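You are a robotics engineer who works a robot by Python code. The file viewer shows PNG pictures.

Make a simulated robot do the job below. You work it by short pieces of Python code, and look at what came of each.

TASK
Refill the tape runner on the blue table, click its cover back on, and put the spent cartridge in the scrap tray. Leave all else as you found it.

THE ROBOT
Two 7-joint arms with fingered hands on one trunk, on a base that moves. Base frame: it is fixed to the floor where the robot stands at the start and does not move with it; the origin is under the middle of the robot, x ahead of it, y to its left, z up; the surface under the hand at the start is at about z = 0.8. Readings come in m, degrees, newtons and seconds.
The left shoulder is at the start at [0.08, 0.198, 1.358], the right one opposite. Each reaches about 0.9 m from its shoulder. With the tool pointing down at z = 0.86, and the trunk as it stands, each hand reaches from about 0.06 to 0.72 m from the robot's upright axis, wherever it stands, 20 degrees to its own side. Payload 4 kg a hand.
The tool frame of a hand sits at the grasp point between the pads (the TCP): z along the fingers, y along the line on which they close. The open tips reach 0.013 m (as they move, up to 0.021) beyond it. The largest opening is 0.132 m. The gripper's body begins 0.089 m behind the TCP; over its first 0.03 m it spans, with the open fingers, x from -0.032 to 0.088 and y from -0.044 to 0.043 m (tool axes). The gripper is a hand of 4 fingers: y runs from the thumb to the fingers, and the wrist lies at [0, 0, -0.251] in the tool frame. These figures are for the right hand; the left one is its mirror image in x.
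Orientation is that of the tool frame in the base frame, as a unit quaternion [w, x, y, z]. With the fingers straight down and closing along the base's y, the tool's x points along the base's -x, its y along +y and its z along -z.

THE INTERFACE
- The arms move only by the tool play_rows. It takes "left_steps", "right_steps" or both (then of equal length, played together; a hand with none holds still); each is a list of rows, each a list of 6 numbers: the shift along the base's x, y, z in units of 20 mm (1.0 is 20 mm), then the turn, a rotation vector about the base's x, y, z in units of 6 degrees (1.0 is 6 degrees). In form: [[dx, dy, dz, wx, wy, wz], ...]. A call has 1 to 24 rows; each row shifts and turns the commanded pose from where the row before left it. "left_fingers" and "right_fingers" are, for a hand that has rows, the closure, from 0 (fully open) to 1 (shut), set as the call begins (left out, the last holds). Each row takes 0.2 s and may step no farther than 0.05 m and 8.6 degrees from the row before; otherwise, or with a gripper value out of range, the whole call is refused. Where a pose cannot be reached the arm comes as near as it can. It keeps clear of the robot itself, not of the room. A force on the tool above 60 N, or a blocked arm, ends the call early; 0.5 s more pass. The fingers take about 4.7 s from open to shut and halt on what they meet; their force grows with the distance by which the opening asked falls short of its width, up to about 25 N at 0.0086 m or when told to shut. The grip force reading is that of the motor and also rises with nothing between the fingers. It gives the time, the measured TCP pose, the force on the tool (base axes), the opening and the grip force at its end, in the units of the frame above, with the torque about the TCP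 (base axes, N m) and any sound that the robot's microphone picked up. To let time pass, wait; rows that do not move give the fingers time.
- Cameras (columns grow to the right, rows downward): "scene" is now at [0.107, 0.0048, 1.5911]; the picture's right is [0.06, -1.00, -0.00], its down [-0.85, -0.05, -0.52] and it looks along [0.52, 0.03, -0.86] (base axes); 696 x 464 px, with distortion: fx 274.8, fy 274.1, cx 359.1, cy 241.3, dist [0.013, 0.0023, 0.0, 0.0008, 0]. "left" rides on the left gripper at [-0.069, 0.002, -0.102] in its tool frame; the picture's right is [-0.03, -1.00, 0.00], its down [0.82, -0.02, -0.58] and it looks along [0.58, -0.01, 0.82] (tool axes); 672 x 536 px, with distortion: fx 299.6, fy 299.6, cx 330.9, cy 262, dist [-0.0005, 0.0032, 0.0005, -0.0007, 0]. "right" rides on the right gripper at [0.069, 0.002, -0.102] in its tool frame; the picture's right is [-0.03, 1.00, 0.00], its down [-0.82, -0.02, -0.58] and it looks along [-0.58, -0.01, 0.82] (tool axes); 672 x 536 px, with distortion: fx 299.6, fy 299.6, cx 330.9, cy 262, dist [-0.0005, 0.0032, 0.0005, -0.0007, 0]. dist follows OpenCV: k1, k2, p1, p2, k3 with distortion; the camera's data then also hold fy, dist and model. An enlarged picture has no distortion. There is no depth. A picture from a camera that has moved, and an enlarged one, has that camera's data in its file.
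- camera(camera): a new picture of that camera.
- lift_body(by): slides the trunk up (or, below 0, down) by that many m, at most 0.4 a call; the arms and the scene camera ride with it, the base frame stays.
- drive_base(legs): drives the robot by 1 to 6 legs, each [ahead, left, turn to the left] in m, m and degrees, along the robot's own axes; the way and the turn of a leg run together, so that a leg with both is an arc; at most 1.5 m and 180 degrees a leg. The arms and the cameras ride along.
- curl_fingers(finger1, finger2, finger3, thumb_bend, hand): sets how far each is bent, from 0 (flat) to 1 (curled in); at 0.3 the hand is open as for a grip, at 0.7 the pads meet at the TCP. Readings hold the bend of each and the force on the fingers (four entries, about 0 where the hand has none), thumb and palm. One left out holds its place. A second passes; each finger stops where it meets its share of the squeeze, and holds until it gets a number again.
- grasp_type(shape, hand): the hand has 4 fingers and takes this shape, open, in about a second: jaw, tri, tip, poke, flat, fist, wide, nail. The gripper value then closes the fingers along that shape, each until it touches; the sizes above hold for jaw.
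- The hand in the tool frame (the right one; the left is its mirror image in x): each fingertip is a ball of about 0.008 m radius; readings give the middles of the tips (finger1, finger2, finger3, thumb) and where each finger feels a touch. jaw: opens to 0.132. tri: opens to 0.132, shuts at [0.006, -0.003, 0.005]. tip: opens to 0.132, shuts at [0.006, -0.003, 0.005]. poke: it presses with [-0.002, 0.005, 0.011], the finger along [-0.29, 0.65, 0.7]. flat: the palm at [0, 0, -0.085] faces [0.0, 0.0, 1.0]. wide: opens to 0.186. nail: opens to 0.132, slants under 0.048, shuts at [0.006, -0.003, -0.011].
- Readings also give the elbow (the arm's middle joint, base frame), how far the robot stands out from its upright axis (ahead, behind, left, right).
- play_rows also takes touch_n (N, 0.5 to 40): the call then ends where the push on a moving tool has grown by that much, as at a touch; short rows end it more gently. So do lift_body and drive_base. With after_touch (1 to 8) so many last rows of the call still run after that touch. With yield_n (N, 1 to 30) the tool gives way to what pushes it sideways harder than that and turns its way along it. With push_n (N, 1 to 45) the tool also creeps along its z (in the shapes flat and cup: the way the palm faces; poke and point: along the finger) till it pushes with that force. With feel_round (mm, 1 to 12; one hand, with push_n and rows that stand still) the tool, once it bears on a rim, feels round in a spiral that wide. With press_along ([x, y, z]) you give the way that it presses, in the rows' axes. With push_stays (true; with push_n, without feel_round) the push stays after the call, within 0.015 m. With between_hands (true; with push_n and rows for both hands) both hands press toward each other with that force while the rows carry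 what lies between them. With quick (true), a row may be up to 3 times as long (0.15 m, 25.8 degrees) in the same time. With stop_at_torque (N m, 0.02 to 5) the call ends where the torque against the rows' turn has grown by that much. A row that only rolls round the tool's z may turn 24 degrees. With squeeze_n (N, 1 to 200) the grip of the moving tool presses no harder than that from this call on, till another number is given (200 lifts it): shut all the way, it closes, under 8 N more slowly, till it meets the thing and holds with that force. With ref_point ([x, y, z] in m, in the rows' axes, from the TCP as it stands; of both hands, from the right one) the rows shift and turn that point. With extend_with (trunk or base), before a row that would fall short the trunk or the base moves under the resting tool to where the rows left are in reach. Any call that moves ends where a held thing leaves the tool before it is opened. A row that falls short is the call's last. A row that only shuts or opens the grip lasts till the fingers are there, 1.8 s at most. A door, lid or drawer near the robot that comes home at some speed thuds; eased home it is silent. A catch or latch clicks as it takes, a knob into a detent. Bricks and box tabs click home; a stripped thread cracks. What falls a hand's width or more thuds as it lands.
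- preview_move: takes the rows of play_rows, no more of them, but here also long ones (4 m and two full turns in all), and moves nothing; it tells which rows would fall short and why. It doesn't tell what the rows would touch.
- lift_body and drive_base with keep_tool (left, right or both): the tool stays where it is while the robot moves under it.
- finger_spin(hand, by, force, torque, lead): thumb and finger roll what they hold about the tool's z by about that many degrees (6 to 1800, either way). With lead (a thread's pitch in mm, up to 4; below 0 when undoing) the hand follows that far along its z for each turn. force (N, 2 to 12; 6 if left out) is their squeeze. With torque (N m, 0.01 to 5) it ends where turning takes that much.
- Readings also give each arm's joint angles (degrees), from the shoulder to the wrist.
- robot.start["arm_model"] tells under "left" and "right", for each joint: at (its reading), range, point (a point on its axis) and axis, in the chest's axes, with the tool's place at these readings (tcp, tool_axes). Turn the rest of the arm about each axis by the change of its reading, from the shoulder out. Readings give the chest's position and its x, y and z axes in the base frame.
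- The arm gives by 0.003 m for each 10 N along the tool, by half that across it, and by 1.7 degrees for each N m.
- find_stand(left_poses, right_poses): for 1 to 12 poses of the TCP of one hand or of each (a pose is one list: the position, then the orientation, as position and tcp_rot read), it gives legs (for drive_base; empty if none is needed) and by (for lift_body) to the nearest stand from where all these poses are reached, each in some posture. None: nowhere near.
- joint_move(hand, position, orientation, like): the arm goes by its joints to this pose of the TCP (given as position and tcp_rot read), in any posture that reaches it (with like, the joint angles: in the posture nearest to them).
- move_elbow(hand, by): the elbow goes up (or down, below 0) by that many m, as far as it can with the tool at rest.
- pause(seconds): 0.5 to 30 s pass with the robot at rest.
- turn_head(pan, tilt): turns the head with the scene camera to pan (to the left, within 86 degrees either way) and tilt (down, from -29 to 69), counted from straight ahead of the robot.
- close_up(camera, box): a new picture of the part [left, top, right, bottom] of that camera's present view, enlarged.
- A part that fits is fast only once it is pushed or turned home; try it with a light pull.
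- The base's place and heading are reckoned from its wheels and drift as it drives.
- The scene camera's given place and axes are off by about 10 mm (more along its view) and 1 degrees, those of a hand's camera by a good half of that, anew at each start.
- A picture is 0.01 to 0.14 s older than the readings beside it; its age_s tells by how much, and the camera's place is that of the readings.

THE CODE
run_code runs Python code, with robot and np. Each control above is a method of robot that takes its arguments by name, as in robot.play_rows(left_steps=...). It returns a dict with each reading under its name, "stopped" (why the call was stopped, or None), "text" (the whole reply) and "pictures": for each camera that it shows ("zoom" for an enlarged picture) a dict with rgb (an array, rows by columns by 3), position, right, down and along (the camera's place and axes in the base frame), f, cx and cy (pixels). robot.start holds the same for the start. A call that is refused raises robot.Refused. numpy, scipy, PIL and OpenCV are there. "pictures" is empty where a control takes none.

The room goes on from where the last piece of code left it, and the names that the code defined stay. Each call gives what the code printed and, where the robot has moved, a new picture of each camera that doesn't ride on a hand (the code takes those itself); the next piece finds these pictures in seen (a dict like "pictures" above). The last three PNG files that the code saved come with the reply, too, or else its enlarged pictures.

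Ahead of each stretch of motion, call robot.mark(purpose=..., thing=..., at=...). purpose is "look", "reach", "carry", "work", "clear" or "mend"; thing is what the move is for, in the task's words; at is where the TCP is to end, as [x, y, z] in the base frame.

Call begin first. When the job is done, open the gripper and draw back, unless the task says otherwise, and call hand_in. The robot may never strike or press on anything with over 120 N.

Request:
begin()

```text
The code runs in /workdir/runs/start0.
t: 0.0
left_position: [0.3572, 0.1524, 0.9827]
left_tcp_rot: [0.0, 0.0, 1.0, 0.0]
left_contact_force: [0.1, 0.9, -0.5]
left_torque: [0.0, -0.02, 0.02]
left_finger_gap: 0.1319
left_grasp_force: 0.1
left_shape: jaw
left_bend: [0.3, 0.3, 0.3, 0.3]
left_finger forces: [0.0, 0.0, 0.0, 0.1, 0.0, 0.1]
left_fingertips: [[-0.0179, 0.0745, 0.0051], [0.0183, 0.0735, 0.0051], [0.0179, -0.0735, 0.0047], [-0.0178, -0.0743, 0.0045]]
left_joint angles: [-9.3, -52.7, 86.1, 82.0, 113.8, 155.2, -146.9]
left_elbow: [0.0712, 0.1997, 1.1369]
right_position: [0.3511, -0.166, 1.0133]
right_tcp_rot: [0.0, 0.0, 1.0, -0.001]
right_contact_force: [-0.4, 0.3, -0.6]
right_torque: [-0.01, 0.01, 0.0]
right_finger_gap: 0.1321
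right_grasp_force: 0.0
right_shape: jaw
right_bend: [0.3, 0.3, 0.3, 0.3]
right_finger forces: [0.0, 0.1, 0.0, 0.1, 0.0, 0.1]
right_fingertips: [[0.0176, 0.074, 0.0053], [-0.0177, 0.0742, 0.005], [-0.0174, -0.074, 0.005], [0.0174, -0.074, 0.0049]]
right_joint angles: [-6.7, -57.6, 93.6, 82.1, 105.8, 163.9, 22.5]
right_elbow: [0.0669, -0.1959, 1.1546]
trunk travel left (down, up): [-0.768, 0.072]
robot x, y, heading: [-0.0011, 0.003, -0.2]
stands out: [0.452, 0.275, 0.28, 0.275]
chest position: [0.0, 0.0002, 1.3575]
chest axes: [[1.0, 0.0, -0.0008], [0.0, 1.0, 0.0], [0.0008, 0.0, 1.0]]
head pan, tilt: [3.6, 58.7]
at 0 s; pictures: scene
```

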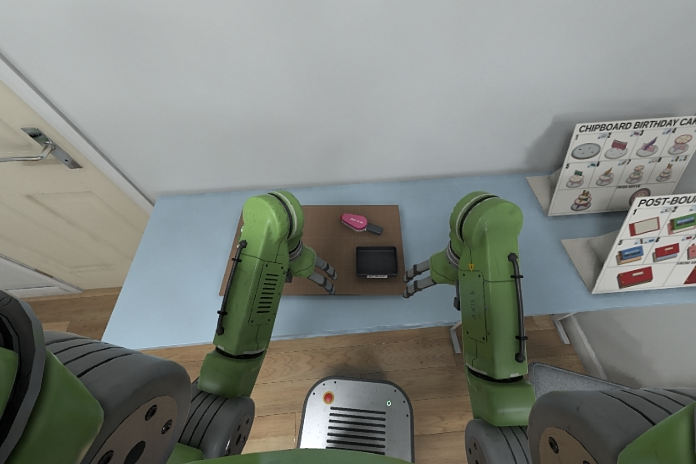

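```python
from PIL import Image
import cv2
def save(p,name,scale=1):
    im=Image.fromarray(np.asarray(p['rgb']).astype(np.uint8))
    if scale!=1: im=im.resize((int(im.width*scale),int(im.height*scale)),Image.LANCZOS)
    im.save(name)
r=robot.close_up(camera='scene',box=[290,190,420,300])
print(r['text'])
z=r['pictures']['zoom']; save(z,'z0.png')
print({k:v for k,v in z.items() if k!='rgb'}, z['rgb'].shape)
L=robot.camera(camera='left')['pictures']['left']; save(L,'L.png')
R=robot.camera(camera='right')['pictures']['right']; save(R,'R.png')
print({k:v for k,v in L.items() if k!='rgb'})
print(robot.start.keys()); print(robot.start['arm_model'])
```

```text
4.17 times; it has an f, cx and cy of its own
{'position': array([0.107 , 0.0048, 1.5911]), 'right': array([ 6.33e-02, -9.98e-01, -1.00e-04]), 'down': array([-0.8536, -0.0541, -0.5182]), 'along': array([ 0.5171,  0.0329, -0.8553]), 'f': 1146.2, 'cx': 365.2, 'cy': 214.4, 'age_s': 0.022} (460, 696, 3)
{'position': array([0.4267, 0.1542, 1.0853]), 'right': array([ 2.400e-02, -9.997e-01,  6.000e-04]), 'down': array([-0.8154, -0.0192,  0.5786]), 'along': array([-0.5784, -0.0144, -0.8156]), 'f': 299.6, 'cx': 330.9, 'cy': 262.0, 'fy': 299.6, 'dist': array([-0.0005,  0.0032,  0.0005, -0.0007,  0.    ]), 'model': 'radial', 'age_s': 0.028}
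dict_keys(['stopped', 'text', 't', 'left_position', 'left_tcp_rot', 'left_contact_force', 'left_torque', 'left_finger_gap', 'left_grasp_force', 'left_shape', 'left_bend', 'left_finger forces', 'left_fingertips', 'left_joint angles', 'left_elbow', 'right_position', 'right_tcp_rot', 'right_contact_force', 'right_torque', 'right_finger_gap', 'right_grasp_force', 'right_shape', 'right_bend', 'right_finger forces', 'right_fingertips', 'right_joint angles', 'right_elbow', 'trunk travel left (down, up)', 'robot x, y, heading', 'stands out', 'chest position', 'chest axes', 'head pan, tilt', 'pictures', 'arm_model'])
{'left': {'at': [-9.31, -52.67, 86.13, 82.04, 113.76, 155.15, -146.94], 'range': [[-107.0, 107.0], [-66.0, 124.0], [-26.0, 95.0], [2.0, 147.0], [-164.0, 164.0], [-164.0, 164.0], [-172.0, 172.0]], 'point': [[0.0789, 0.1976, 0.1002], [0.079, 0.1976, 0.0002], [-0.0527, 0.2192, -0.1018], [0.0684, 0.1993, -0.2219], [0.1707, 0.1825, -0.2123], [0.3554, 0.1522, -0.1228], [0.3555, 0.1522, -0.1928]], 'axis': [[-0.0008, 0.0, 1.0], [-0.1618, -0.9868, -0.0001], [-0.1618, -0.9868, -0.0001], [-0.1618, -0.9868, -0.0001], [-0.8903, 0.1461, -0.4313], [-0.7261, 0.4726, 0.4994], [-0.0012, -0.0001, 1.0]], 'slides': [False, False, False, False, False, False, False], 'tcp': [0.3557, 0.1523, -0.3742], 'tool_axes': [[-1.0, 0.0003, -0.0012], [0.0003, 1.0, 0.0001], [0.0012, 0.0001, -1.0]]}, 'right': {'at': [-6.68, -57.63, 93.63, 82.05, 105.82, 163.87, 22.51], 'range': [[-107.0, 107.0], [-66.0, 124.0], [-26.0, 95.0], [2.0, 147.0], [-164.0, 164.0], [-164.0, 164.0], [-172.0, 172.0]], 'point': [[0.0789, -0.1975, 0.1003], [0.079, -0.1975, 0.0002], [-0.0618, -0.214, -0.0898], [0.0652, -0.1991, -0.2044], [0.1676, -0.1871, -0.1902], [0.3494, -0.1658, -0.0925], [0.3495, -0.1658, -0.1625]], 'axis': [[0.0008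, 0.0, -1.0], [0.1164, -0.9932, 0.0001], [0.1164, -0.9932, 0.0001], [0.1164, -0.9932, 0.0001], [0.8761, 0.1027, 0.471], [0.8005, 0.3315, -0.4994], [0.001, 0.0, -1.0]], 'slides': [False, False, False, False, False, False, False], 'tcp': [0.3497, -0.1658, -0.3438], 'tool_axes': [[-1.0, 0.0, -0.001], [0.0, 1.0, 0.0], [0.001, 0.0, -1.0]]}}
at 0 s; pictures: z0.png, L.png, R.png
```

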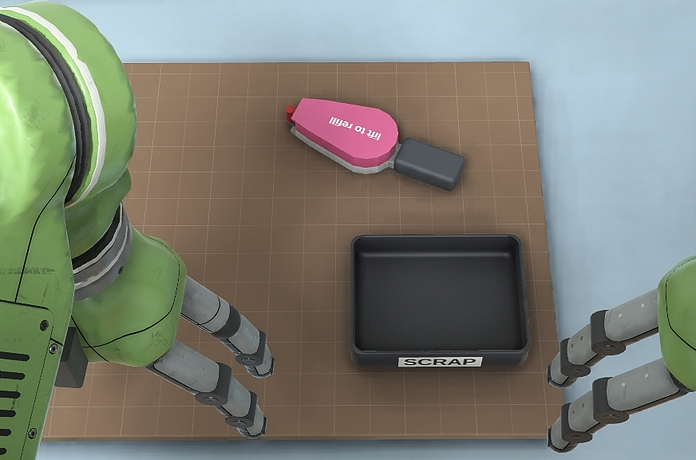

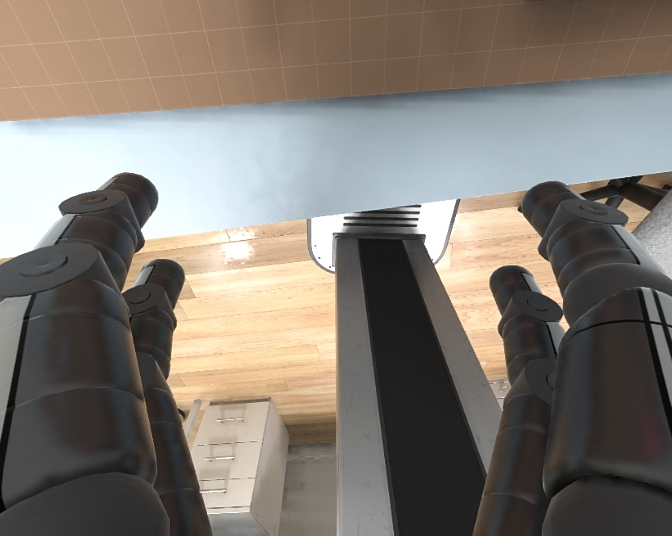

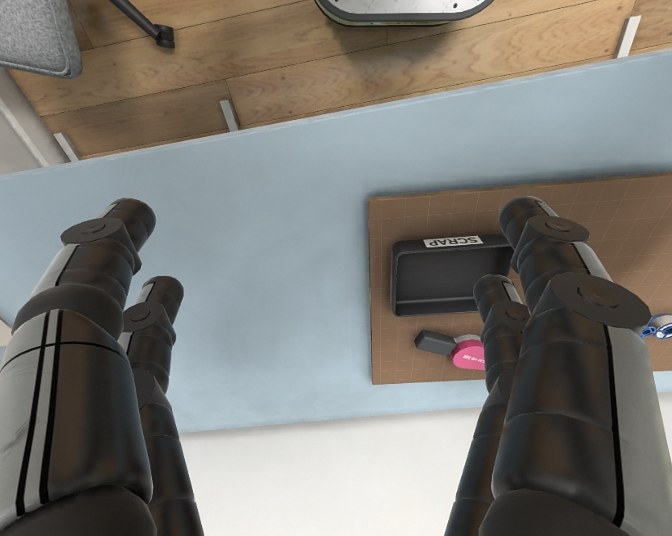

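```python
def zoom(cam,box,name):
    r=robot.close_up(camera=cam,box=box); z=r['pictures']['zoom']; save(z,name); return z
z1=zoom('scene',[330,200,394,244],'z1.png')
z2=zoom('right',[590,280,672,360],'z2.png')
z3=zoom('right',[400,305,500,385],'z3.png')
for z in (z1,z2,z3): print({k:v for k,v in z.items() if k!='rgb'}, z['rgb'].shape)
```

```text
{'position': array([0.107 , 0.0048, 1.5911]), 'right': array([ 6.33e-02, -9.98e-01, -1.00e-04]), 'down': array([-0.8536, -0.0541, -0.5182]), 'along': array([ 0.5171,  0.0329, -0.8553]), 'f': 2860.3, 'cx': 318.0, 'cy': 431.1, 'age_s': 0.022} (460, 696, 3)
{'position': array([ 0.2835, -0.1648,  1.1157]), 'right': array([0.0258, 0.9997, 0.0013]), 'down': array([ 0.8173, -0.0218,  0.5758]), 'along': array([ 0.5757, -0.0138, -0.8175]), 'f': 2012.6, 'cx': -1634.4, 'cy': -119.3, 'age_s': 0.047} (538, 672, 3)
{'position': array([ 0.2835, -0.1648,  1.1157]), 'right': array([0.0258, 0.9997, 0.0013]), 'down': array([ 0.8173, -0.0218,  0.5758]), 'along': array([ 0.5757, -0.0138, -0.8175]), 'f': 2012.2, 'cx': -464.6, 'cy': -288.6, 'age_s': 0.047} (538, 672, 3)
at 0 s; pictures: z1.png, z2.png, z3.png
```

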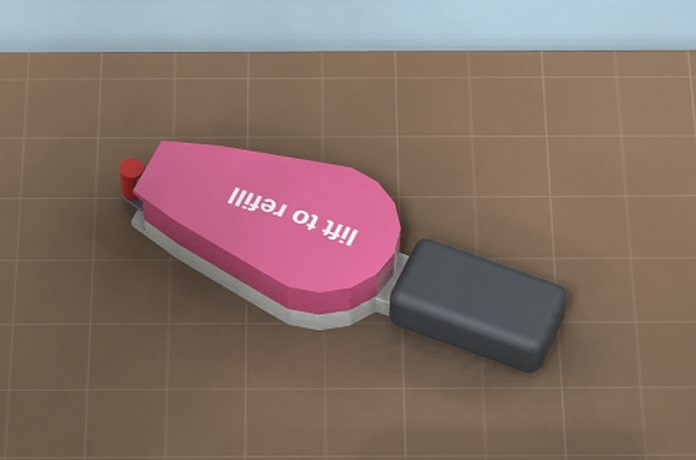

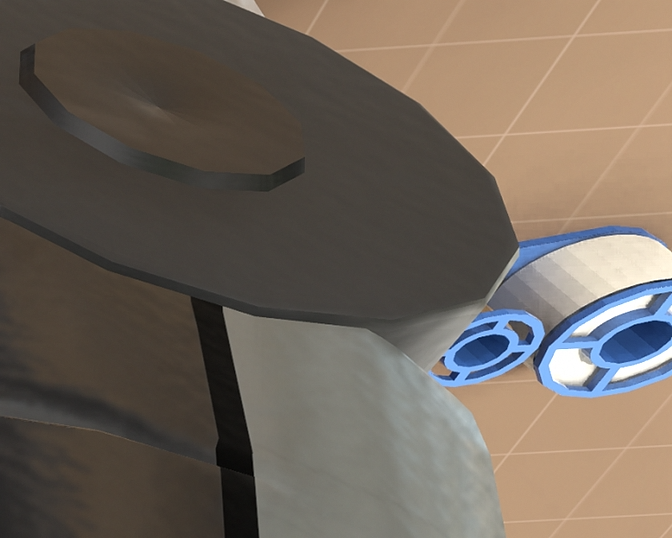

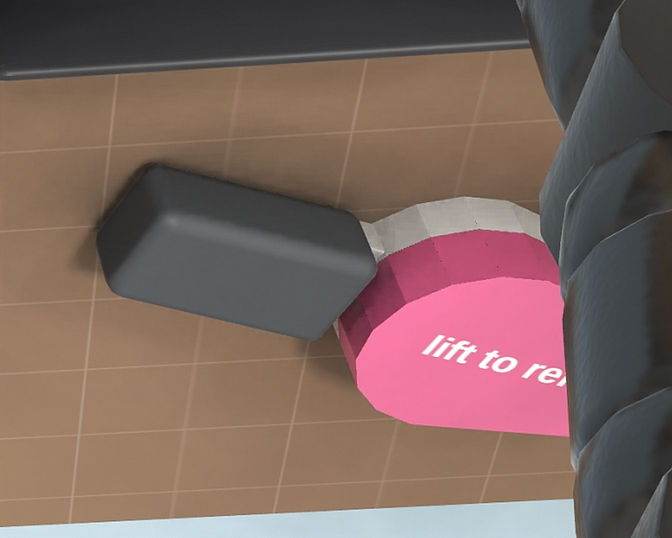

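```python
def ray(p,u,v):
    f=p['f']; fy=p.get('fy',f)
    if 'dist' in p and p['dist'] is not None:
        K=np.array([[f,0,p['cx']],[0,fy,p['cy']],[0,0,1]])
        xy=cv2.undistortPoints(np.array([[[u,v]]],float),K,np.array(p['dist'],float))[0,0]
    else: xy=((u-p['cx'])/f,(v-p['cy'])/fy)
    d=np.array(p['along'])+xy[0]*np.array(p['right'])+xy[1]*np.array(p['down'])
    return np.array(p['position']),d/np.linalg.norm(d)
def onz(p,u,v,z):
    o,d=ray(p,u,v); return o+d*(z-o[2])/d[2]
def tri(*obs):
    A=np.zeros((3,3));b=np.zeros(3);rs=[]
    for p,u,v in obs:
        o,d=ray(p,u,v);M=np.eye(3)-np.outer(d,d);A+=M;b+=M@o;rs.append((o,M))
    x=np.linalg.solve(A,b)
    return x,[round(float(np.linalg.norm(M@(x-o))),4) for o,M in rs]
def proj(p,X):
    d=np.array(X)-p['position']; zc=d@p['along']; x=d@p['right']/zc; y=d@p['down']/zc
    if 'dist' in p and p['dist'] is not None:
        k1,k2,p1,p2,k3=p['dist']; r2=x*x+y*y; s=1+k1*r2+k2*r2*r2+k3*r2**3
        x,y=x*s+2*p1*x*y+p2*(r2+2*x*x),y*s+p1*(r2+2*y*y)+2*p2*x*y
    return np.array([p['cx']+p['f']*x,p['cy']+p.get('fy',p['f'])*y])
np.set_printoptions(precision=4,suppress=True)
S0=robot.start['pictures']['scene']; z0=z if False else None
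z0=zoom('scene',[290,190,420,300],'z0.png')
print('mat far right',tri((z0,528,62),(R,373,384)))
print('mat near right',tri((z0,567,437),(R,369,198)))
print('l of lift',tri((z1,356,237),(z3,430,345)))
print('handle top far corner end', tri((z1,566,288),(z3,108,290)))
for n,(u,v) in dict(a=(161,141),b=(133,194),red=(131,166),hc=(481,293),rear=(399,240)).items():
    print(n,onz(z1,u,v,0.825))
print('new cart',onz(z2,635,343,0.82),onz(z2,480,350,0.82))
print('grid',onz(z1,248,137,0.803),onz(z1,321,137,0.803),onz(z1,247,77,0.803))
print('tray',[onz(z0,u,v,0.83) for u,v in [(352,236),(523,236),(529,353),(351,354)]])
print('mat left',onz(S0,219,295,0.803),onz(S0,243,206,0.803))
z4=zoom('scene',[530,100,696,300],'z4.png')
z5=zoom('scene',[200,180,340,310],'z5.png')
```

```text
mat far right (array([ 0.7376, -0.1004,  0.8213]), [0.0064, 0.0064])
mat near right (array([ 0.4146, -0.124 ,  0.7961]), [0.0059, 0.0059])
l of lift (array([0.6414, 0.0217, 0.8397]), [0.0072, 0.0072])
handle top far corner end (array([ 0.629 , -0.0468,  0.8342]), [0.0071, 0.0071])
a [0.6798 0.0937 0.825 ]
b [0.6575 0.1009 0.825 ]
red [0.6689 0.1027 0.825 ]
hc [ 0.6255 -0.0149  0.825 ]
rear [0.6446 0.0125 0.825 ]
new cart [0.6262 0.3146 0.82  ] [0.6276 0.2825 0.82  ]
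grid [0.6999 0.0666 0.803 ] [0.7014 0.0416 0.803 ] [0.7258 0.0689 0.803 ]
tray [array([0.5472, 0.043 , 0.83  ]), array([ 0.5555, -0.088 ,  0.83  ]), array([ 0.4577, -0.0916,  0.83  ]), array([0.4487, 0.0369, 0.83  ])]
mat left [0.3692 0.4413 0.803 ] [0.7067 0.4653 0.803 ]
at 0 s; pictures: z0.png, z4.png, z5.png
```

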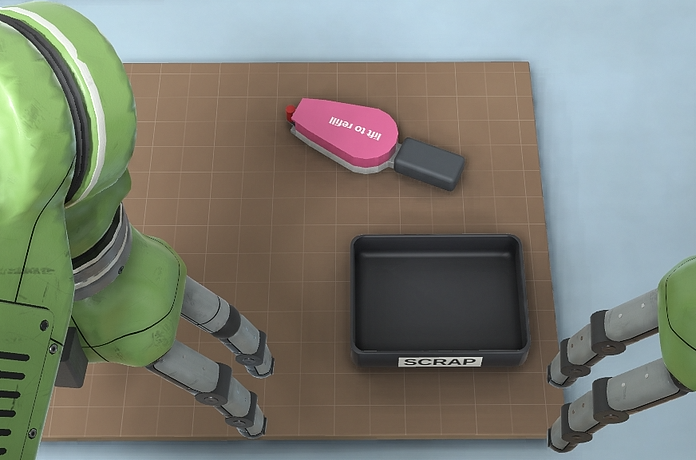

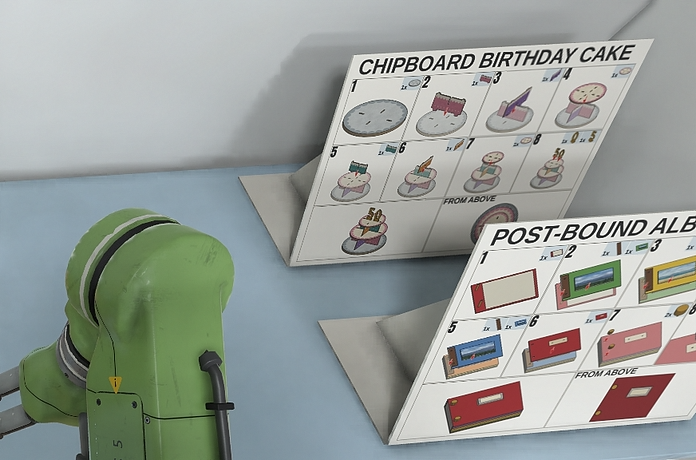

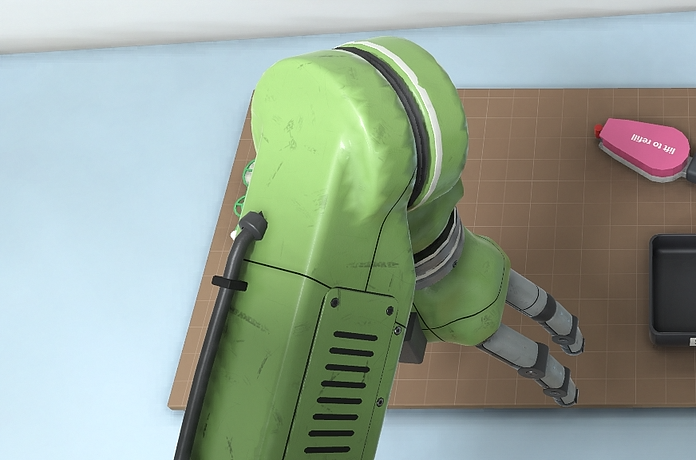

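```python
from scipy.spatial.transform import Rotation as Rot
from scipy.optimize import least_squares
from scipy import ndimage as ndi
import pickle,time
def q2R(q): return Rot.from_quat([q[1],q[2],q[3],q[0]]).as_matrix()
def R2q(M):
    q=Rot.from_matrix(M).as_quat(); return [q[3],q[0],q[1],q[2]]
ST=robot.start
def hires(cam,box,nx,ny,state=None):
    l,t,r_,b=box; tiles=[]
    W,H=(696,464) if cam=='scene' else (672,536)
    for j in range(ny):
        for i in range(nx):
            w=(r_-l)/nx;h=(b-t)/ny
            bx=[max(0,l+i*w-2),max(0,t+j*h-2),min(W,l+(i+1)*w+2),min(H,t+(j+1)*h+2)]
            tiles.append(robot.close_up(camera=cam,box=[int(round(x)) for x in bx])['pictures']['zoom'])
    f=float(np.median([t_['f'] for t_ in tiles]))
    f0,cx0,cy0=(274.8,359.1,241.3) if cam=='scene' else (299.6,330.9,262.0)
    cx=-(l-cx0)/f0*f; cy=-(t-cy0)/f0*f; Wo=int((r_-l)/f0*f); Ho=int((b-t)/f0*f)
    out=np.zeros((Ho,Wo,3),np.float32); wt=np.zeros((Ho,Wo),np.float32)
    for t_ in tiles:
        s=f/t_['f']; M=np.array([[s,0,cx-s*t_['cx']],[0,s,cy-s*t_['cy']]])
        im=np.asarray(t_['rgb']).astype(np.float32); h,w=im.shape[:2]
        ww=np.minimum.outer(np.minimum(np.arange(h),np.arange(h)[::-1]),np.minimum(np.arange(w),np.arange(w)[::-1])).clip(0,30).astype(np.float32)
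        w2=cv2.warpAffine(ww,M,(Wo,Ho)); out+=cv2.warpAffine(im,M,(Wo,Ho),borderMode=cv2.BORDER_REPLICATE)*w2[...,None]; wt+=w2
    out=(out/np.maximum(wt,1e-6)[...,None]).clip(0,255).astype(np.uint8)
    p={k:np.array(tiles[0][k]) for k in ('position','right','down','along')}; p.update(rgb=out,f=f,cx=cx,cy=cy,cam=cam)
    s=state or ST
    if cam!='scene':
        p['tp']=np.array(s[cam+'_position']); p['tR']=q2R(s[cam+'_tcp_rot']); p['tips']=np.array(s[cam+'_fingertips'])
    return p
t0=time.time()
HS0=hires('scene',[210,195,420,305],2,2)
HL0=hires('left',[0,0,672,330],3,2)
HR0=hires('right',[60,160,672,400],4,2)
print(time.time()-t0,[p['rgb'].shape for p in (HS0,HL0,HR0)])
save(HS0,'a.png');save(HL0,'b.png',0.7);save(HR0,'c.png',0.7)
print(onz(S0,100,349,0.8),onz(S0,440,326,0.8),onz(S0,350,378,0.25),onz(S0,350,378,0.3))
```

```text
19.53531789779663 [(703, 1343, 3), (985, 2006, 3), (1030, 2627, 3)]
[0.2025 0.7095 0.8   ] [ 0.3195 -0.2108  0.8   ] [0.2163 0.052  0.25  ] [0.2122 0.0502 0.3   ]
at 0 s; pictures: a.png, b.png, c.png
```

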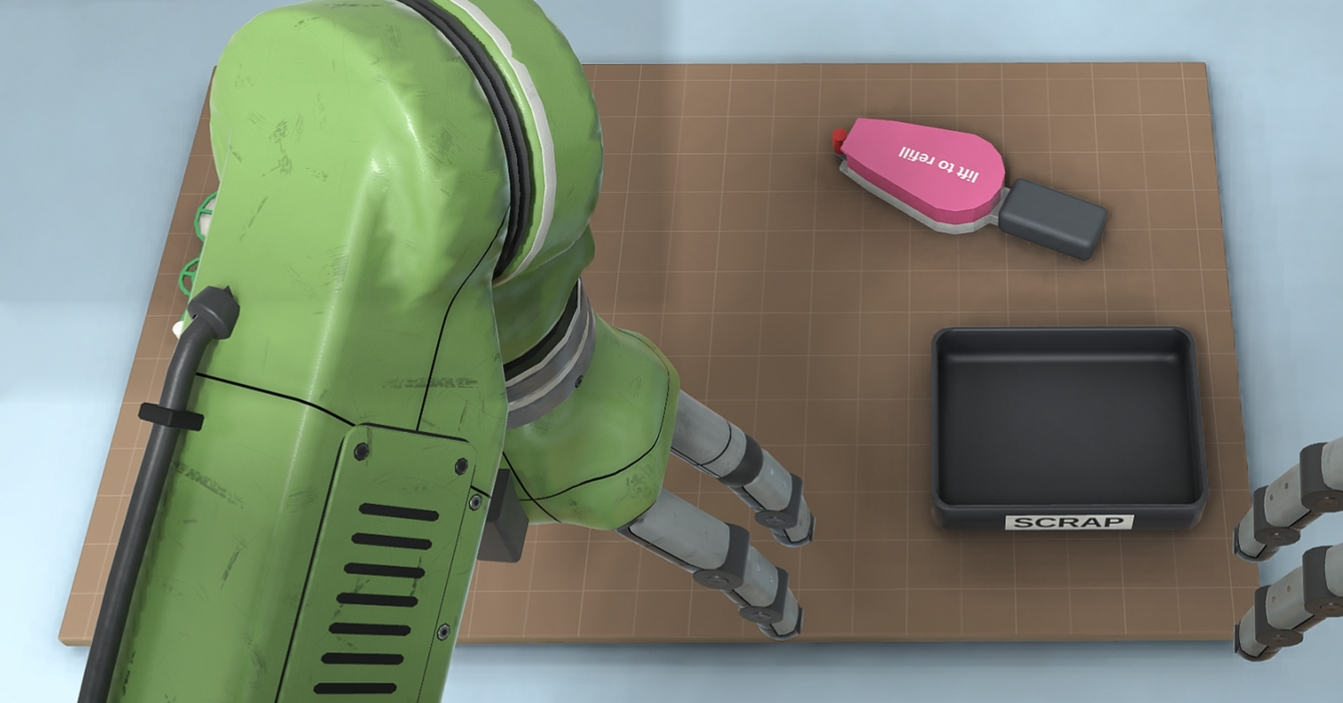

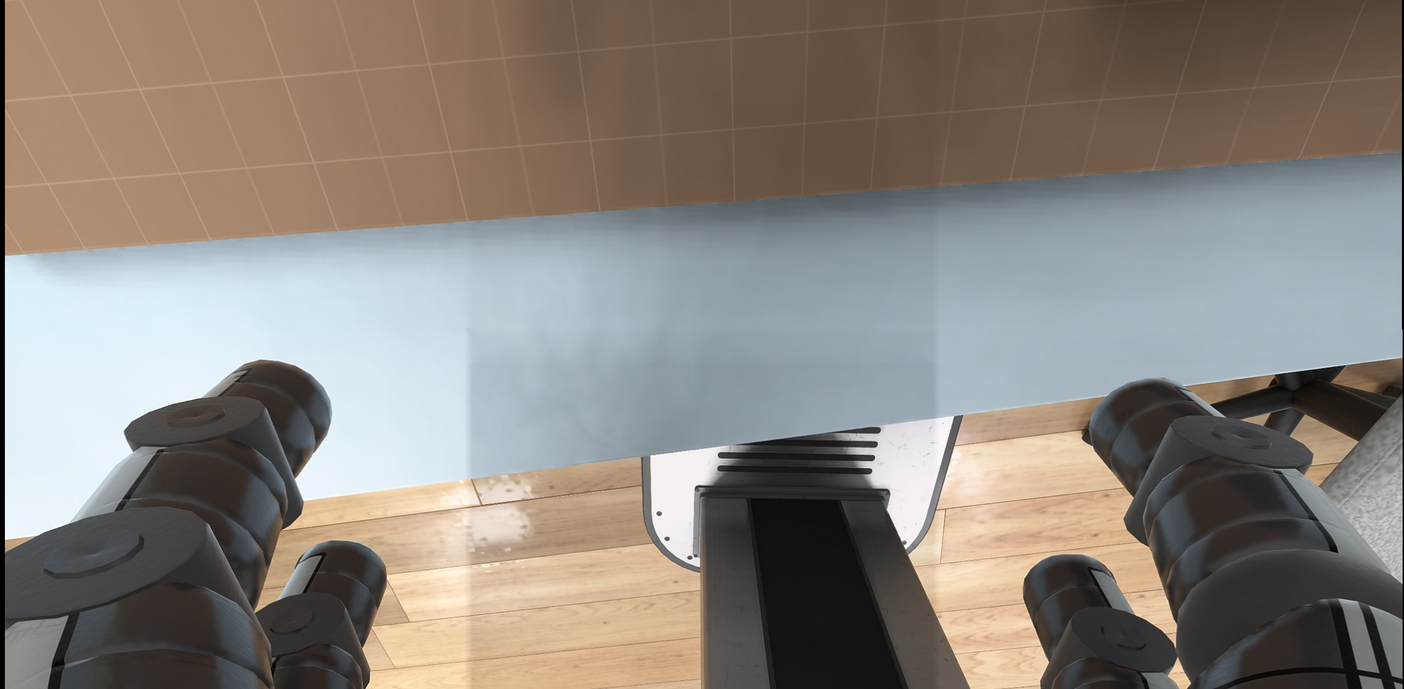

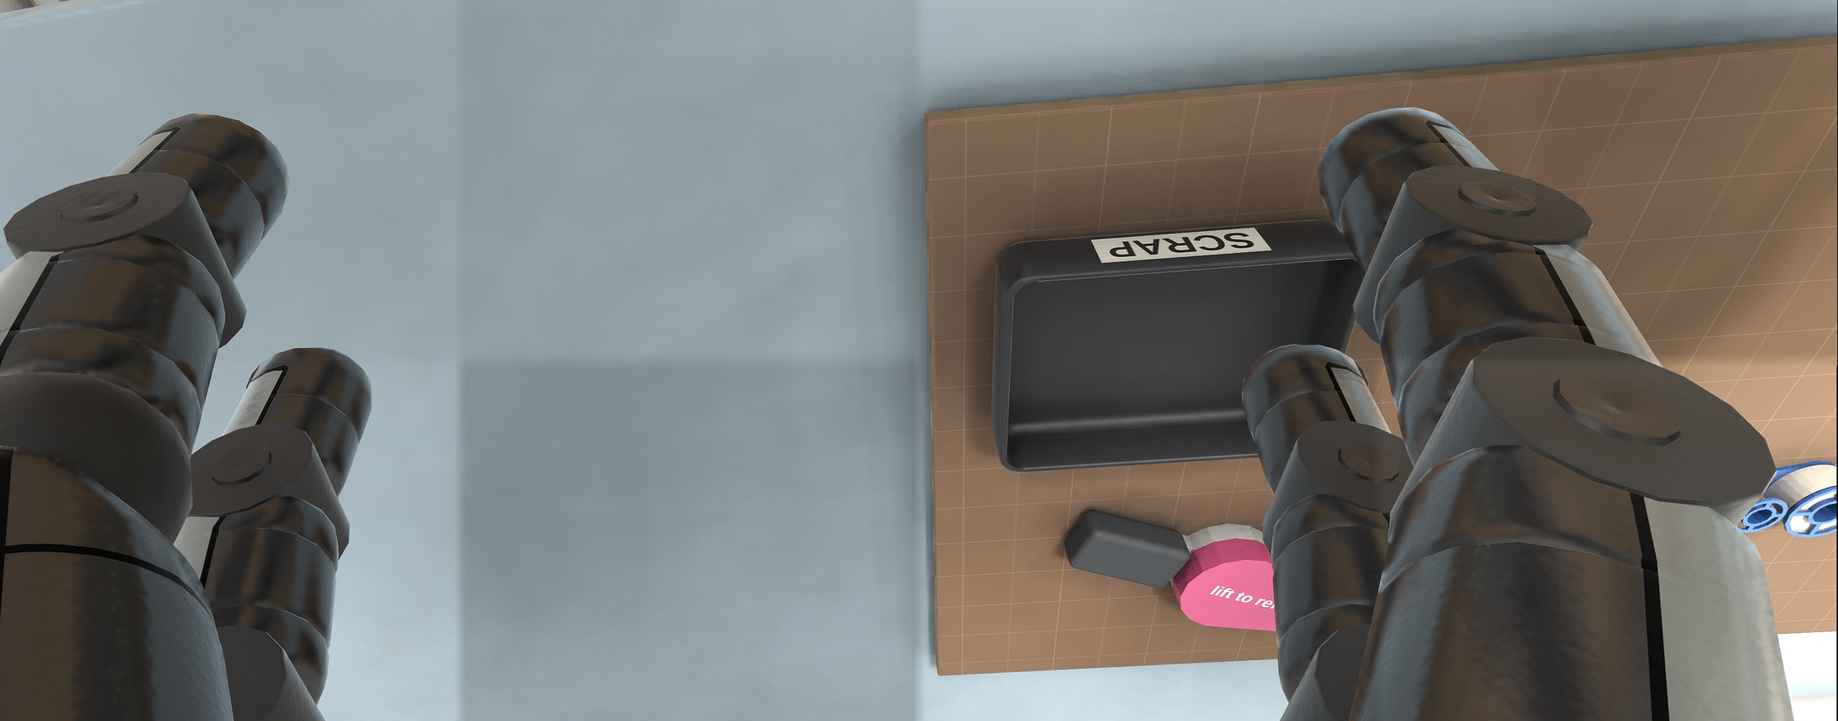

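```python
def projN(p,X):
    d=np.asarray(X)-p['position']; zc=d@p['along']
    return np.stack([p['cx']+p['f']*(d@p['right'])/zc,p['cy']+p['f']*(d@p['down'])/zc],-1)
def Rz(a): return Rot.from_euler('z',a,degrees=True).as_matrix()
def rect(p,xr,yr,z,res=0.0005,org=(0,0,0),yaw=0,ticks=0.05):
    xs=np.arange(xr[1],xr[0],-res); ys=np.arange(yr[1],yr[0],-res)
    X=np.stack([*np.meshgrid(xs,ys,indexing='ij'),np.full((len(xs),len(ys)),z)],-1)@Rz(yaw).T+np.array(org)
    uv=projN(p,X).astype(np.float32)
    im=cv2.remap(np.asarray(p['rgb']).astype(np.uint8),uv[...,0],uv[...,1],cv2.INTER_LINEAR)
    if ticks:
        for x in np.arange(np.ceil(xr[0]/ticks)*ticks,xr[1],ticks):
            v=int(round((xr[1]-x)/res)); cv2.putText(im,'%.3f'%x,(2,v+4),0,0.4,(255,255,0),1)
            for y in np.arange(np.ceil(yr[0]/ticks)*ticks,yr[1],ticks):
                u=int(round((yr[1]-y)/res)); cv2.drawMarker(im,(u,v),(0,255,255),cv2.MARKER_CROSS,5,1)
        for y in np.arange(np.ceil(yr[0]/ticks)*ticks,yr[1],ticks):
            cv2.putText(im,'%.3f'%y,(int((yr[1]-y)/res)-18,12),0,0.4,(255,255,0),1)
    return im
def sv(im,n): Image.fromarray(im).save(n)
sv(rect(HS0,(0.35,0.78),(-0.15,0.49),0.806),'a.png')
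sv(rect(HL0,(0.35,0.48),(-0.15,0.49),0.806),'b.png')
sv(rect(HR0,(0.35,0.78),(-0.15,0.49),0.806),'c.png')
```

```text
at 0 s; pictures: a.png, b.png, c.png
```

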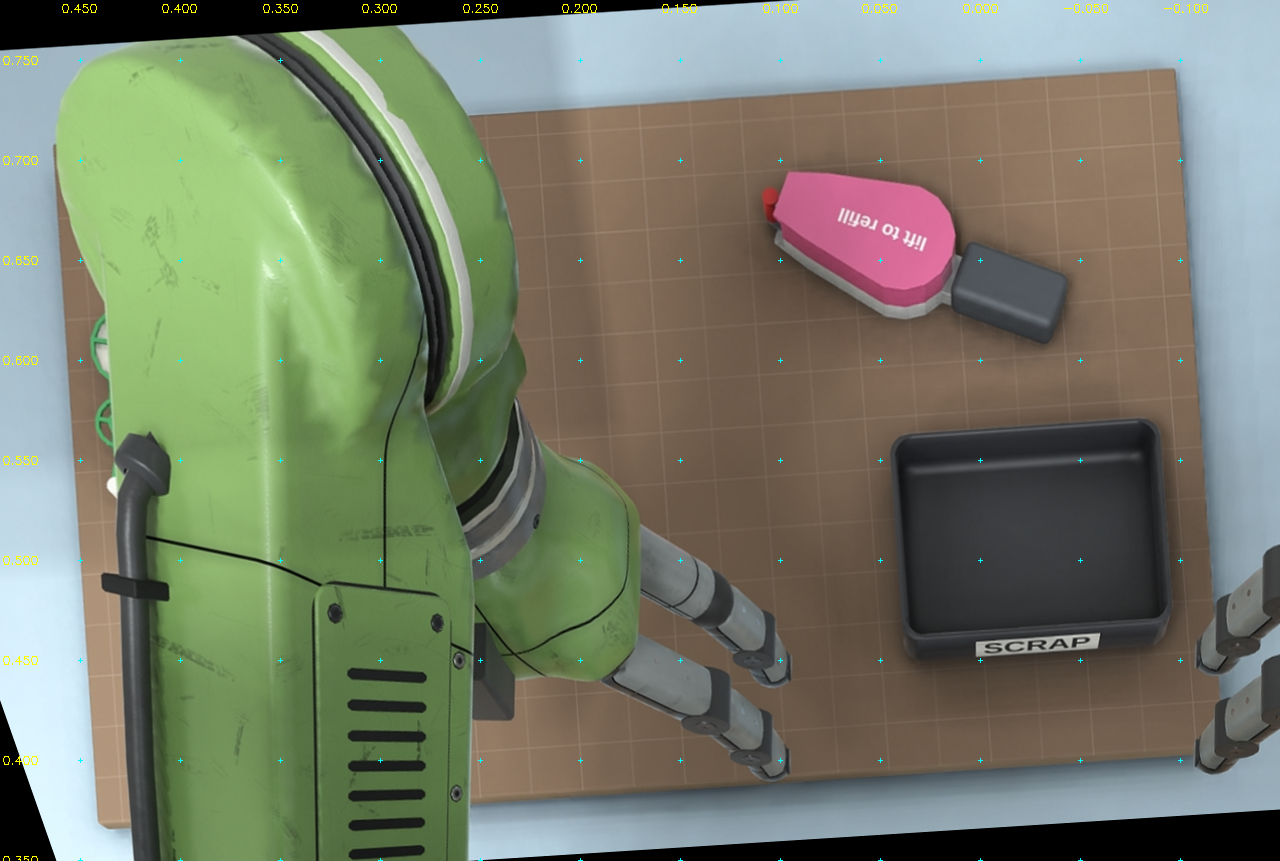

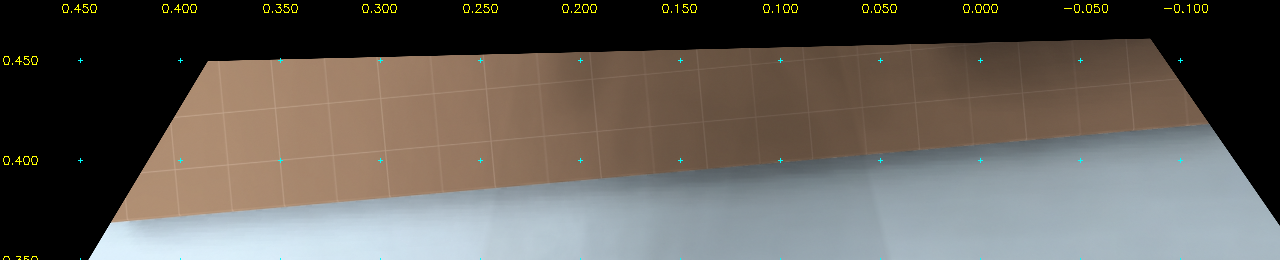

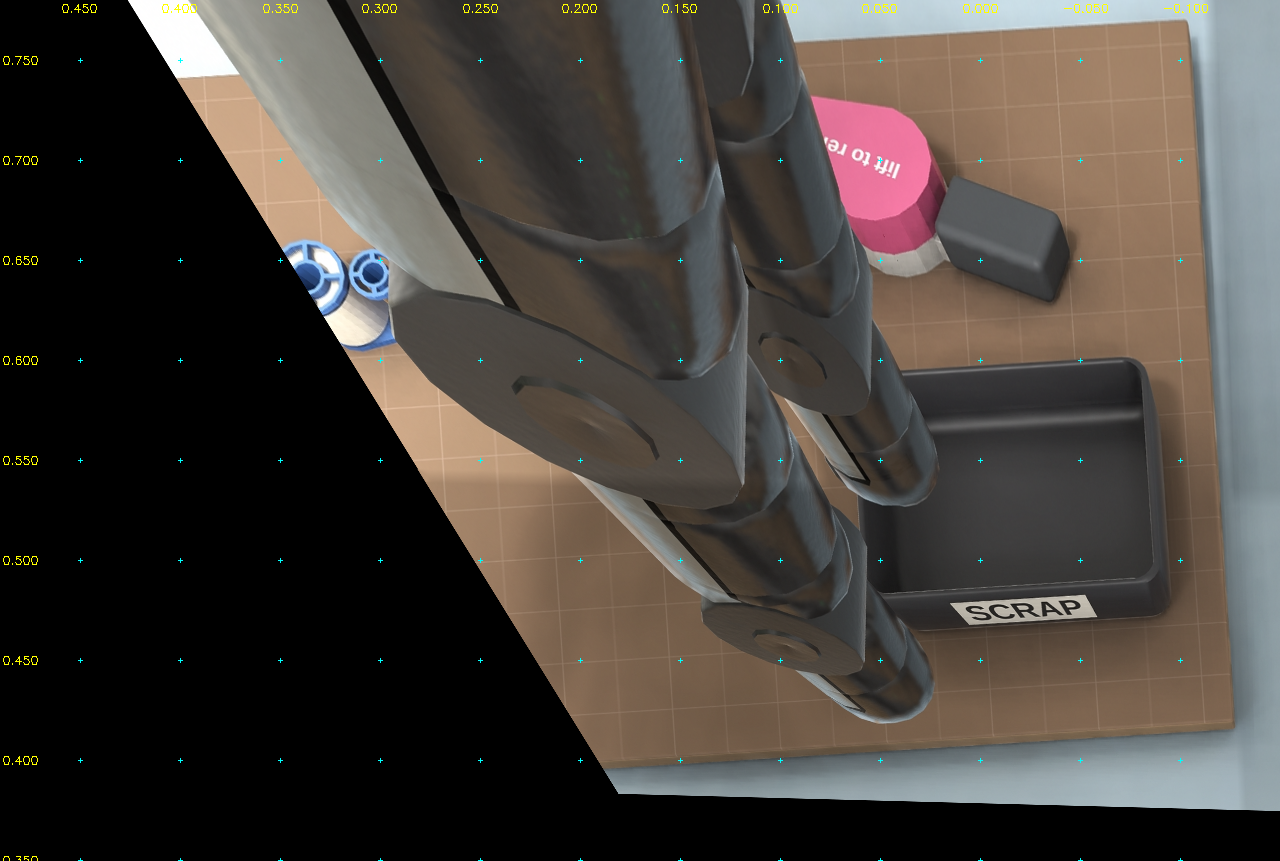

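```python
G=0.025
def camR(p): return np.stack([p['right'],p['down'],p['along']],1)
def withpose(p,Rm,t):
    q=dict(p); q['right'],q['down'],q['along']=Rm[:,0],Rm[:,1],Rm[:,2]; q['position']=np.array(t); return q
def ortho(M):
    U,_,Vt=np.linalg.svd(M); return U@Vt
def matmask(rgb):
    a=cv2.GaussianBlur(rgb,(0,0),1.5).astype(float); r,g,b=a[...,0],a[...,1],a[...,2]
    m=(r>g*1.08)&(g>b*1.06)&(r>55)&(r<g*1.65)
    return m
def gridobs(pm,win):
    res=0.00025
    xr=(-0.03,0.315); yr=(-0.02,0.55)
    im=rect(pm,xr,yr,0,res,ticks=0); m=ndi.binary_erosion(matmask(im),iterations=4)
    g=np.log(im.astype(np.float32).mean(2)+5)
    out=[]; w=int(win/res)+8; h=30
    for ax in (0,1):
        for i in range(13 if ax==0 else 22):
            for j in range(-1,22 if ax==0 else 12):
                x,y=(i*G,(j+.5)*G) if ax==0 else ((j+.5)*G,i*G)
                v=int(round((xr[1]-x)/res)); u=int(round((yr[1]-y)/res))
                sl=(slice(v-w,v+w+1),slice(u-h,u+h+1)) if ax==0 else (slice(v-h,v+h+1),slice(u-w,u+w+1))
                if min(sl[0].start,sl[1].start)<0 or sl[0].stop>g.shape[0] or sl[1].stop>g.shape[1]: continue
                if m[sl].mean()<0.98: continue
                pr=g[sl].mean(1-ax); rr=-ndi.gaussian_filter1d(pr-pr.mean(),2.0,order=2,mode='nearest')
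                k=np.argmax(rr[6:-6])+6
                if rr[k]<0.002 or k in(6,len(rr)-7): continue
                kk=k+0.5*(rr[k-1]-rr[k+1])/(rr[k-1]-2*rr[k]+rr[k+1]); off=-(kk-w)*res
                P=np.array([x,y,0.]); P[ax]+=off
                if (P-pm['position'])@pm['along']<0.02: continue
                out.append((*projN(pm,P),ax,i))
    return np.array(out)
def gridres(pm,ob,g=G):
    d=np.stack([(ob[:,0]-pm['cx'])/pm['f'],(ob[:,1]-pm['cy'])/pm['f'],np.ones(len(ob))],1)@camR(pm).T
    X=pm['position']+d*(-pm['position'][2]/d[:,2])[:,None]
    return X[np.arange(len(ob)),ob[:,2].astype(int)]-ob[:,3]*g
def refine(pm,wins=(0.005,0.002,0.001),verbose=True):
    for win in wins:
        ob=gridobs(pm,win); R0=ortho(camR(pm)); t0=pm['position']
        f=lambda x: np.r_[gridres(withpose(pm,Rot.from_rotvec(x[:3]).as_matrix()@R0,t0+x[3:]),ob)/0.0002,x[:3]/0.05,x[3:]/0.03]
        s=least_squares(f,np.zeros(6),loss='soft_l1',x_scale=0.01)
        pm=withpose(pm,Rot.from_rotvec(s.x[:3]).as_matrix()@R0,t0+s.x[3:])
    pm['ob']=ob
    if verbose: print(len(ob),'obs, med res mm',np.median(abs(gridres(pm,ob)))*1000)
    return pm
def pnp(p,xr,pts):
    uv=np.array([projN(p,np.array([xr[1]-v*0.0005,0.49-u*0.0005,0.806])) for u,v,_,_ in pts]); X=np.array([[i*G,j*G,0] for _,_,i,j in pts])
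    R0=Rz(-4.3)@ortho(camR(p)); t0=Rz(-4.3)@(p['position']-np.array([0.44,-0.113,0.815]))
    f=lambda x: np.r_[(projN(withpose(p,Rot.from_rotvec(x[:3]).as_matrix()@R0,t0+x[3:]),X)-uv).ravel()/2,x[:3]/0.03,x[3:]/0.02]
    s=least_squares(f,np.zeros(6)); print(s.fun.round(1))
    return withpose(p,Rot.from_rotvec(s.x[:3]).as_matrix()@R0,t0+s.x[3:])
MS0=refine(pnp(HS0,(0.35,0.78),[(1150,85,12,0),(537,127,12,12),(1186,708,0,0),(1047,92,12,2),(885,729,0,6)]))
MR0=refine(pnp(HR0,(0.35,0.78),[(1162,38,12,0),(1205,672,0,0),(1098,680,0,2),(618,712,0,11),(262,96,12,17)]))
ML0=refine(pnp(HL0,(0.35,0.48),[(1185,78,0,1),(1131,83,0,2),(703,122,0,10),(698,68,1,10),(177,170,0,20),(173,118,1,20)]))
for p,m in ((HS0,MS0),(HL0,ML0),(HR0,MR0)):
    Rm=ortho(camR(p))@camR(m).T; print(Rot.from_matrix(Rm).as_rotvec(degrees=True),p['position']-Rm@m['position'],m['position'])
sv(rect(MS0,(-0.04,0.33),(-0.03,0.57),0),'a.png');sv(rect(MR0,(-0.04,0.33),(-0.03,0.57),0),'b.png');sv(rect(ML0,(-0.04,0.06),(-0.03,0.57),0),'c.png')
```

```text
[-0.1  0.4 -0.4  0.1  0.7 -0.1  0.2  0.4 -0.5 -0.7  0.1  1.   0.3  2.
 -0.8  0.4]
210 obs, med res mm 0.06460399098135242
[-0.9  0.2  0.3 -0.5  0.   0.3 -0.2  0.5  0.6 -0.7  0.  -0.2  0.3  0.3
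  0.  -0.6]
119 obs, med res mm 0.054699563081191116
[-0.  -0.3  0.  -0.3 -0.  -0.1  0.   1.2  0.3  0.1 -0.4 -0.6  0.3 -0.3
 -0.6 -0.  -0.3 -0.4]
71 obs, med res mm 0.11544307602071036
[0.0831 0.375  3.9803] [ 0.4214 -0.1035  0.824 ] [-0.3111  0.1311  0.7648]
[-0.3804  0.0859  5.2125] [ 0.4424 -0.1092  0.8248] [0.0079 0.2621 0.2622]
[0.252  0.0633 3.7263] [ 0.4337 -0.1134  0.8223] [-0.1535 -0.0403  0.2934]
at 0 s; pictures: a.png, b.png, c.png
```

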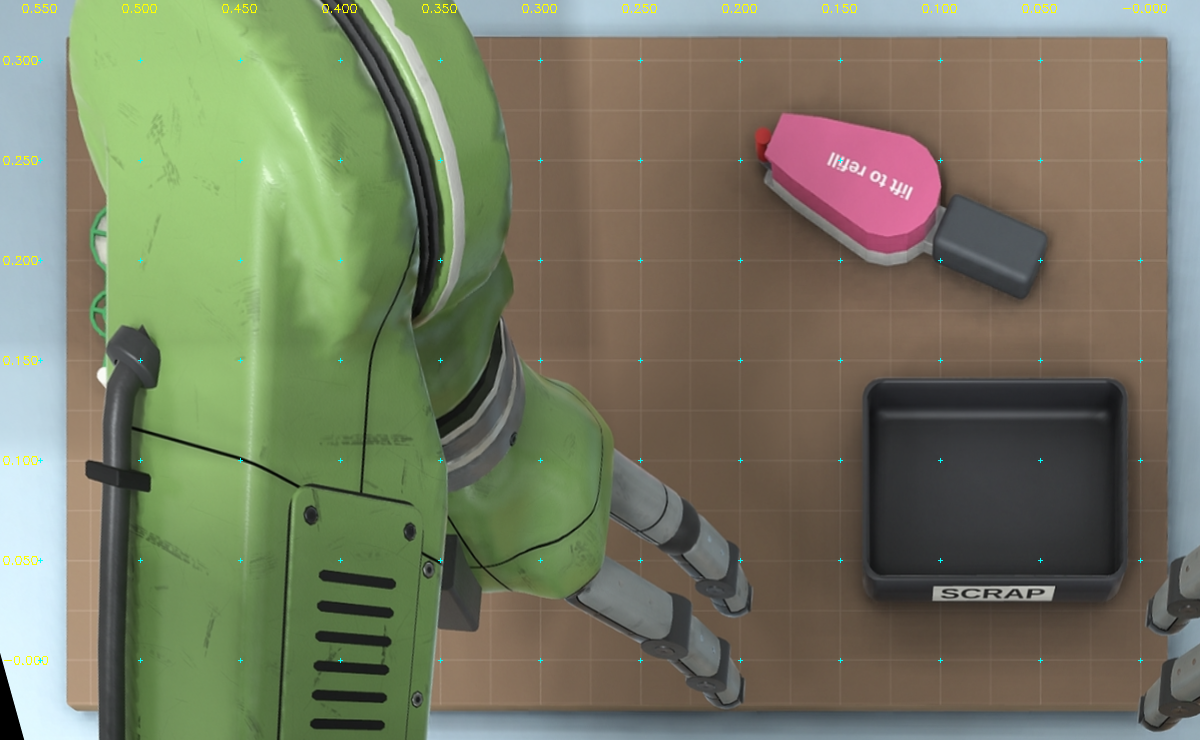

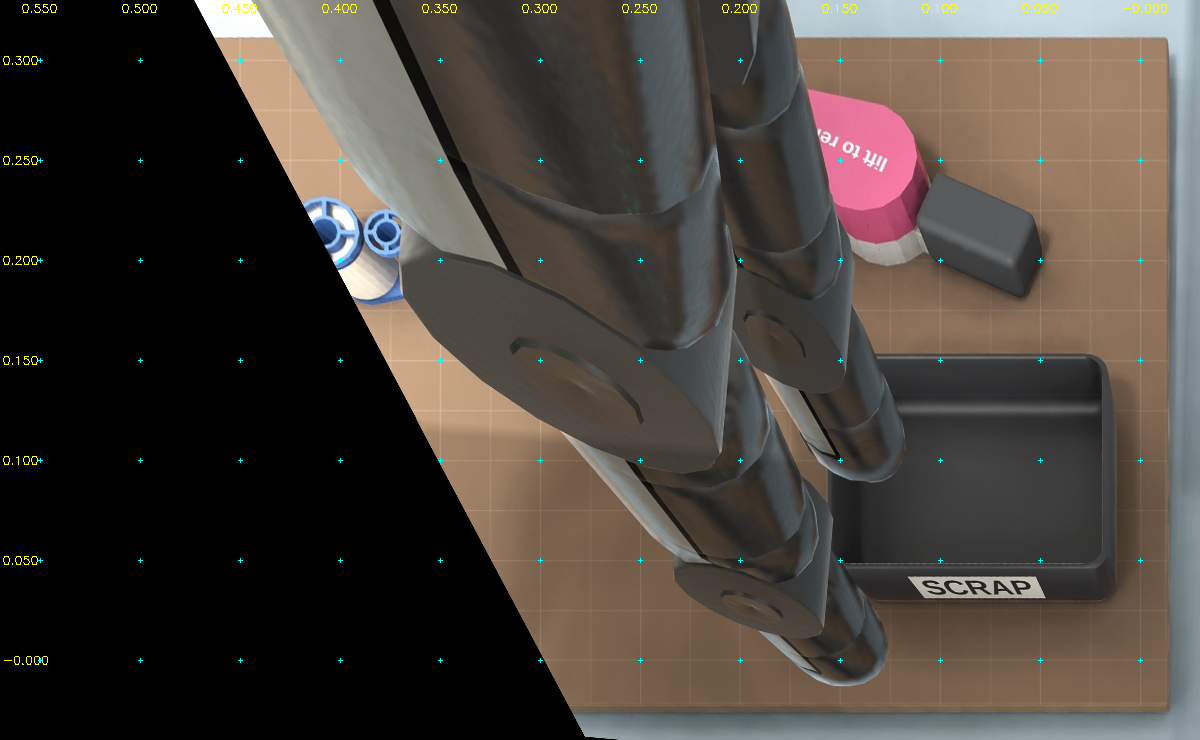

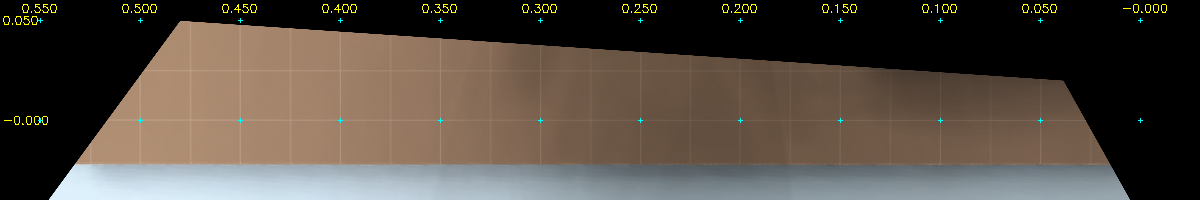

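```python
def like(z,m): return withpose(z,camR(m),m['position'])
m1=like(z1,MS0); m3=like(z3,MR0); m2=like(z2,MR0)
print('l bottom',tri((m1,358,229),(m3,425,354)),'l top',tri((m1,352,245),(m3,437,336)))
print('cover top vertex',tri((m1,320,291),(m3,515,277)),tri((m1,351,287),(m3,468,277)))
print('cover bottom vertex',tri((m1,320,314),(m3,493,229)),tri((m1,350,310),(m3,447,231)))
print('base bottom vertex',tri((m1,320,330),(m3,476,197)))
a=rect(m1,(0.17,0.28),(0.03,0.2),0.03,0.00015,ticks=0.01); b=rect(m3,(0.17,0.28),(0.03,0.2),0.03,0.00015,ticks=0.01)
sv(a,'a.png');sv(b,'b.png')
```

```text
l bottom (array([0.2202, 0.1143, 0.0227]), [0.0004, 0.0004]) l top (array([0.2144, 0.1161, 0.0225]), [0.0001, 0.0001])
cover top vertex (array([0.1942, 0.1269, 0.0251]), [0.001, 0.001]) (array([0.1956, 0.1177, 0.0241]), [0.0018, 0.0018])
cover bottom vertex (array([0.1935, 0.1269, 0.0133]), [0.001, 0.001]) (array([0.195 , 0.1177, 0.0124]), [0.0016, 0.0016])
base bottom vertex (array([0.1934, 0.1268, 0.0045]), [0.0008, 0.0008])
at 0 s; pictures: a.png, b.png
```

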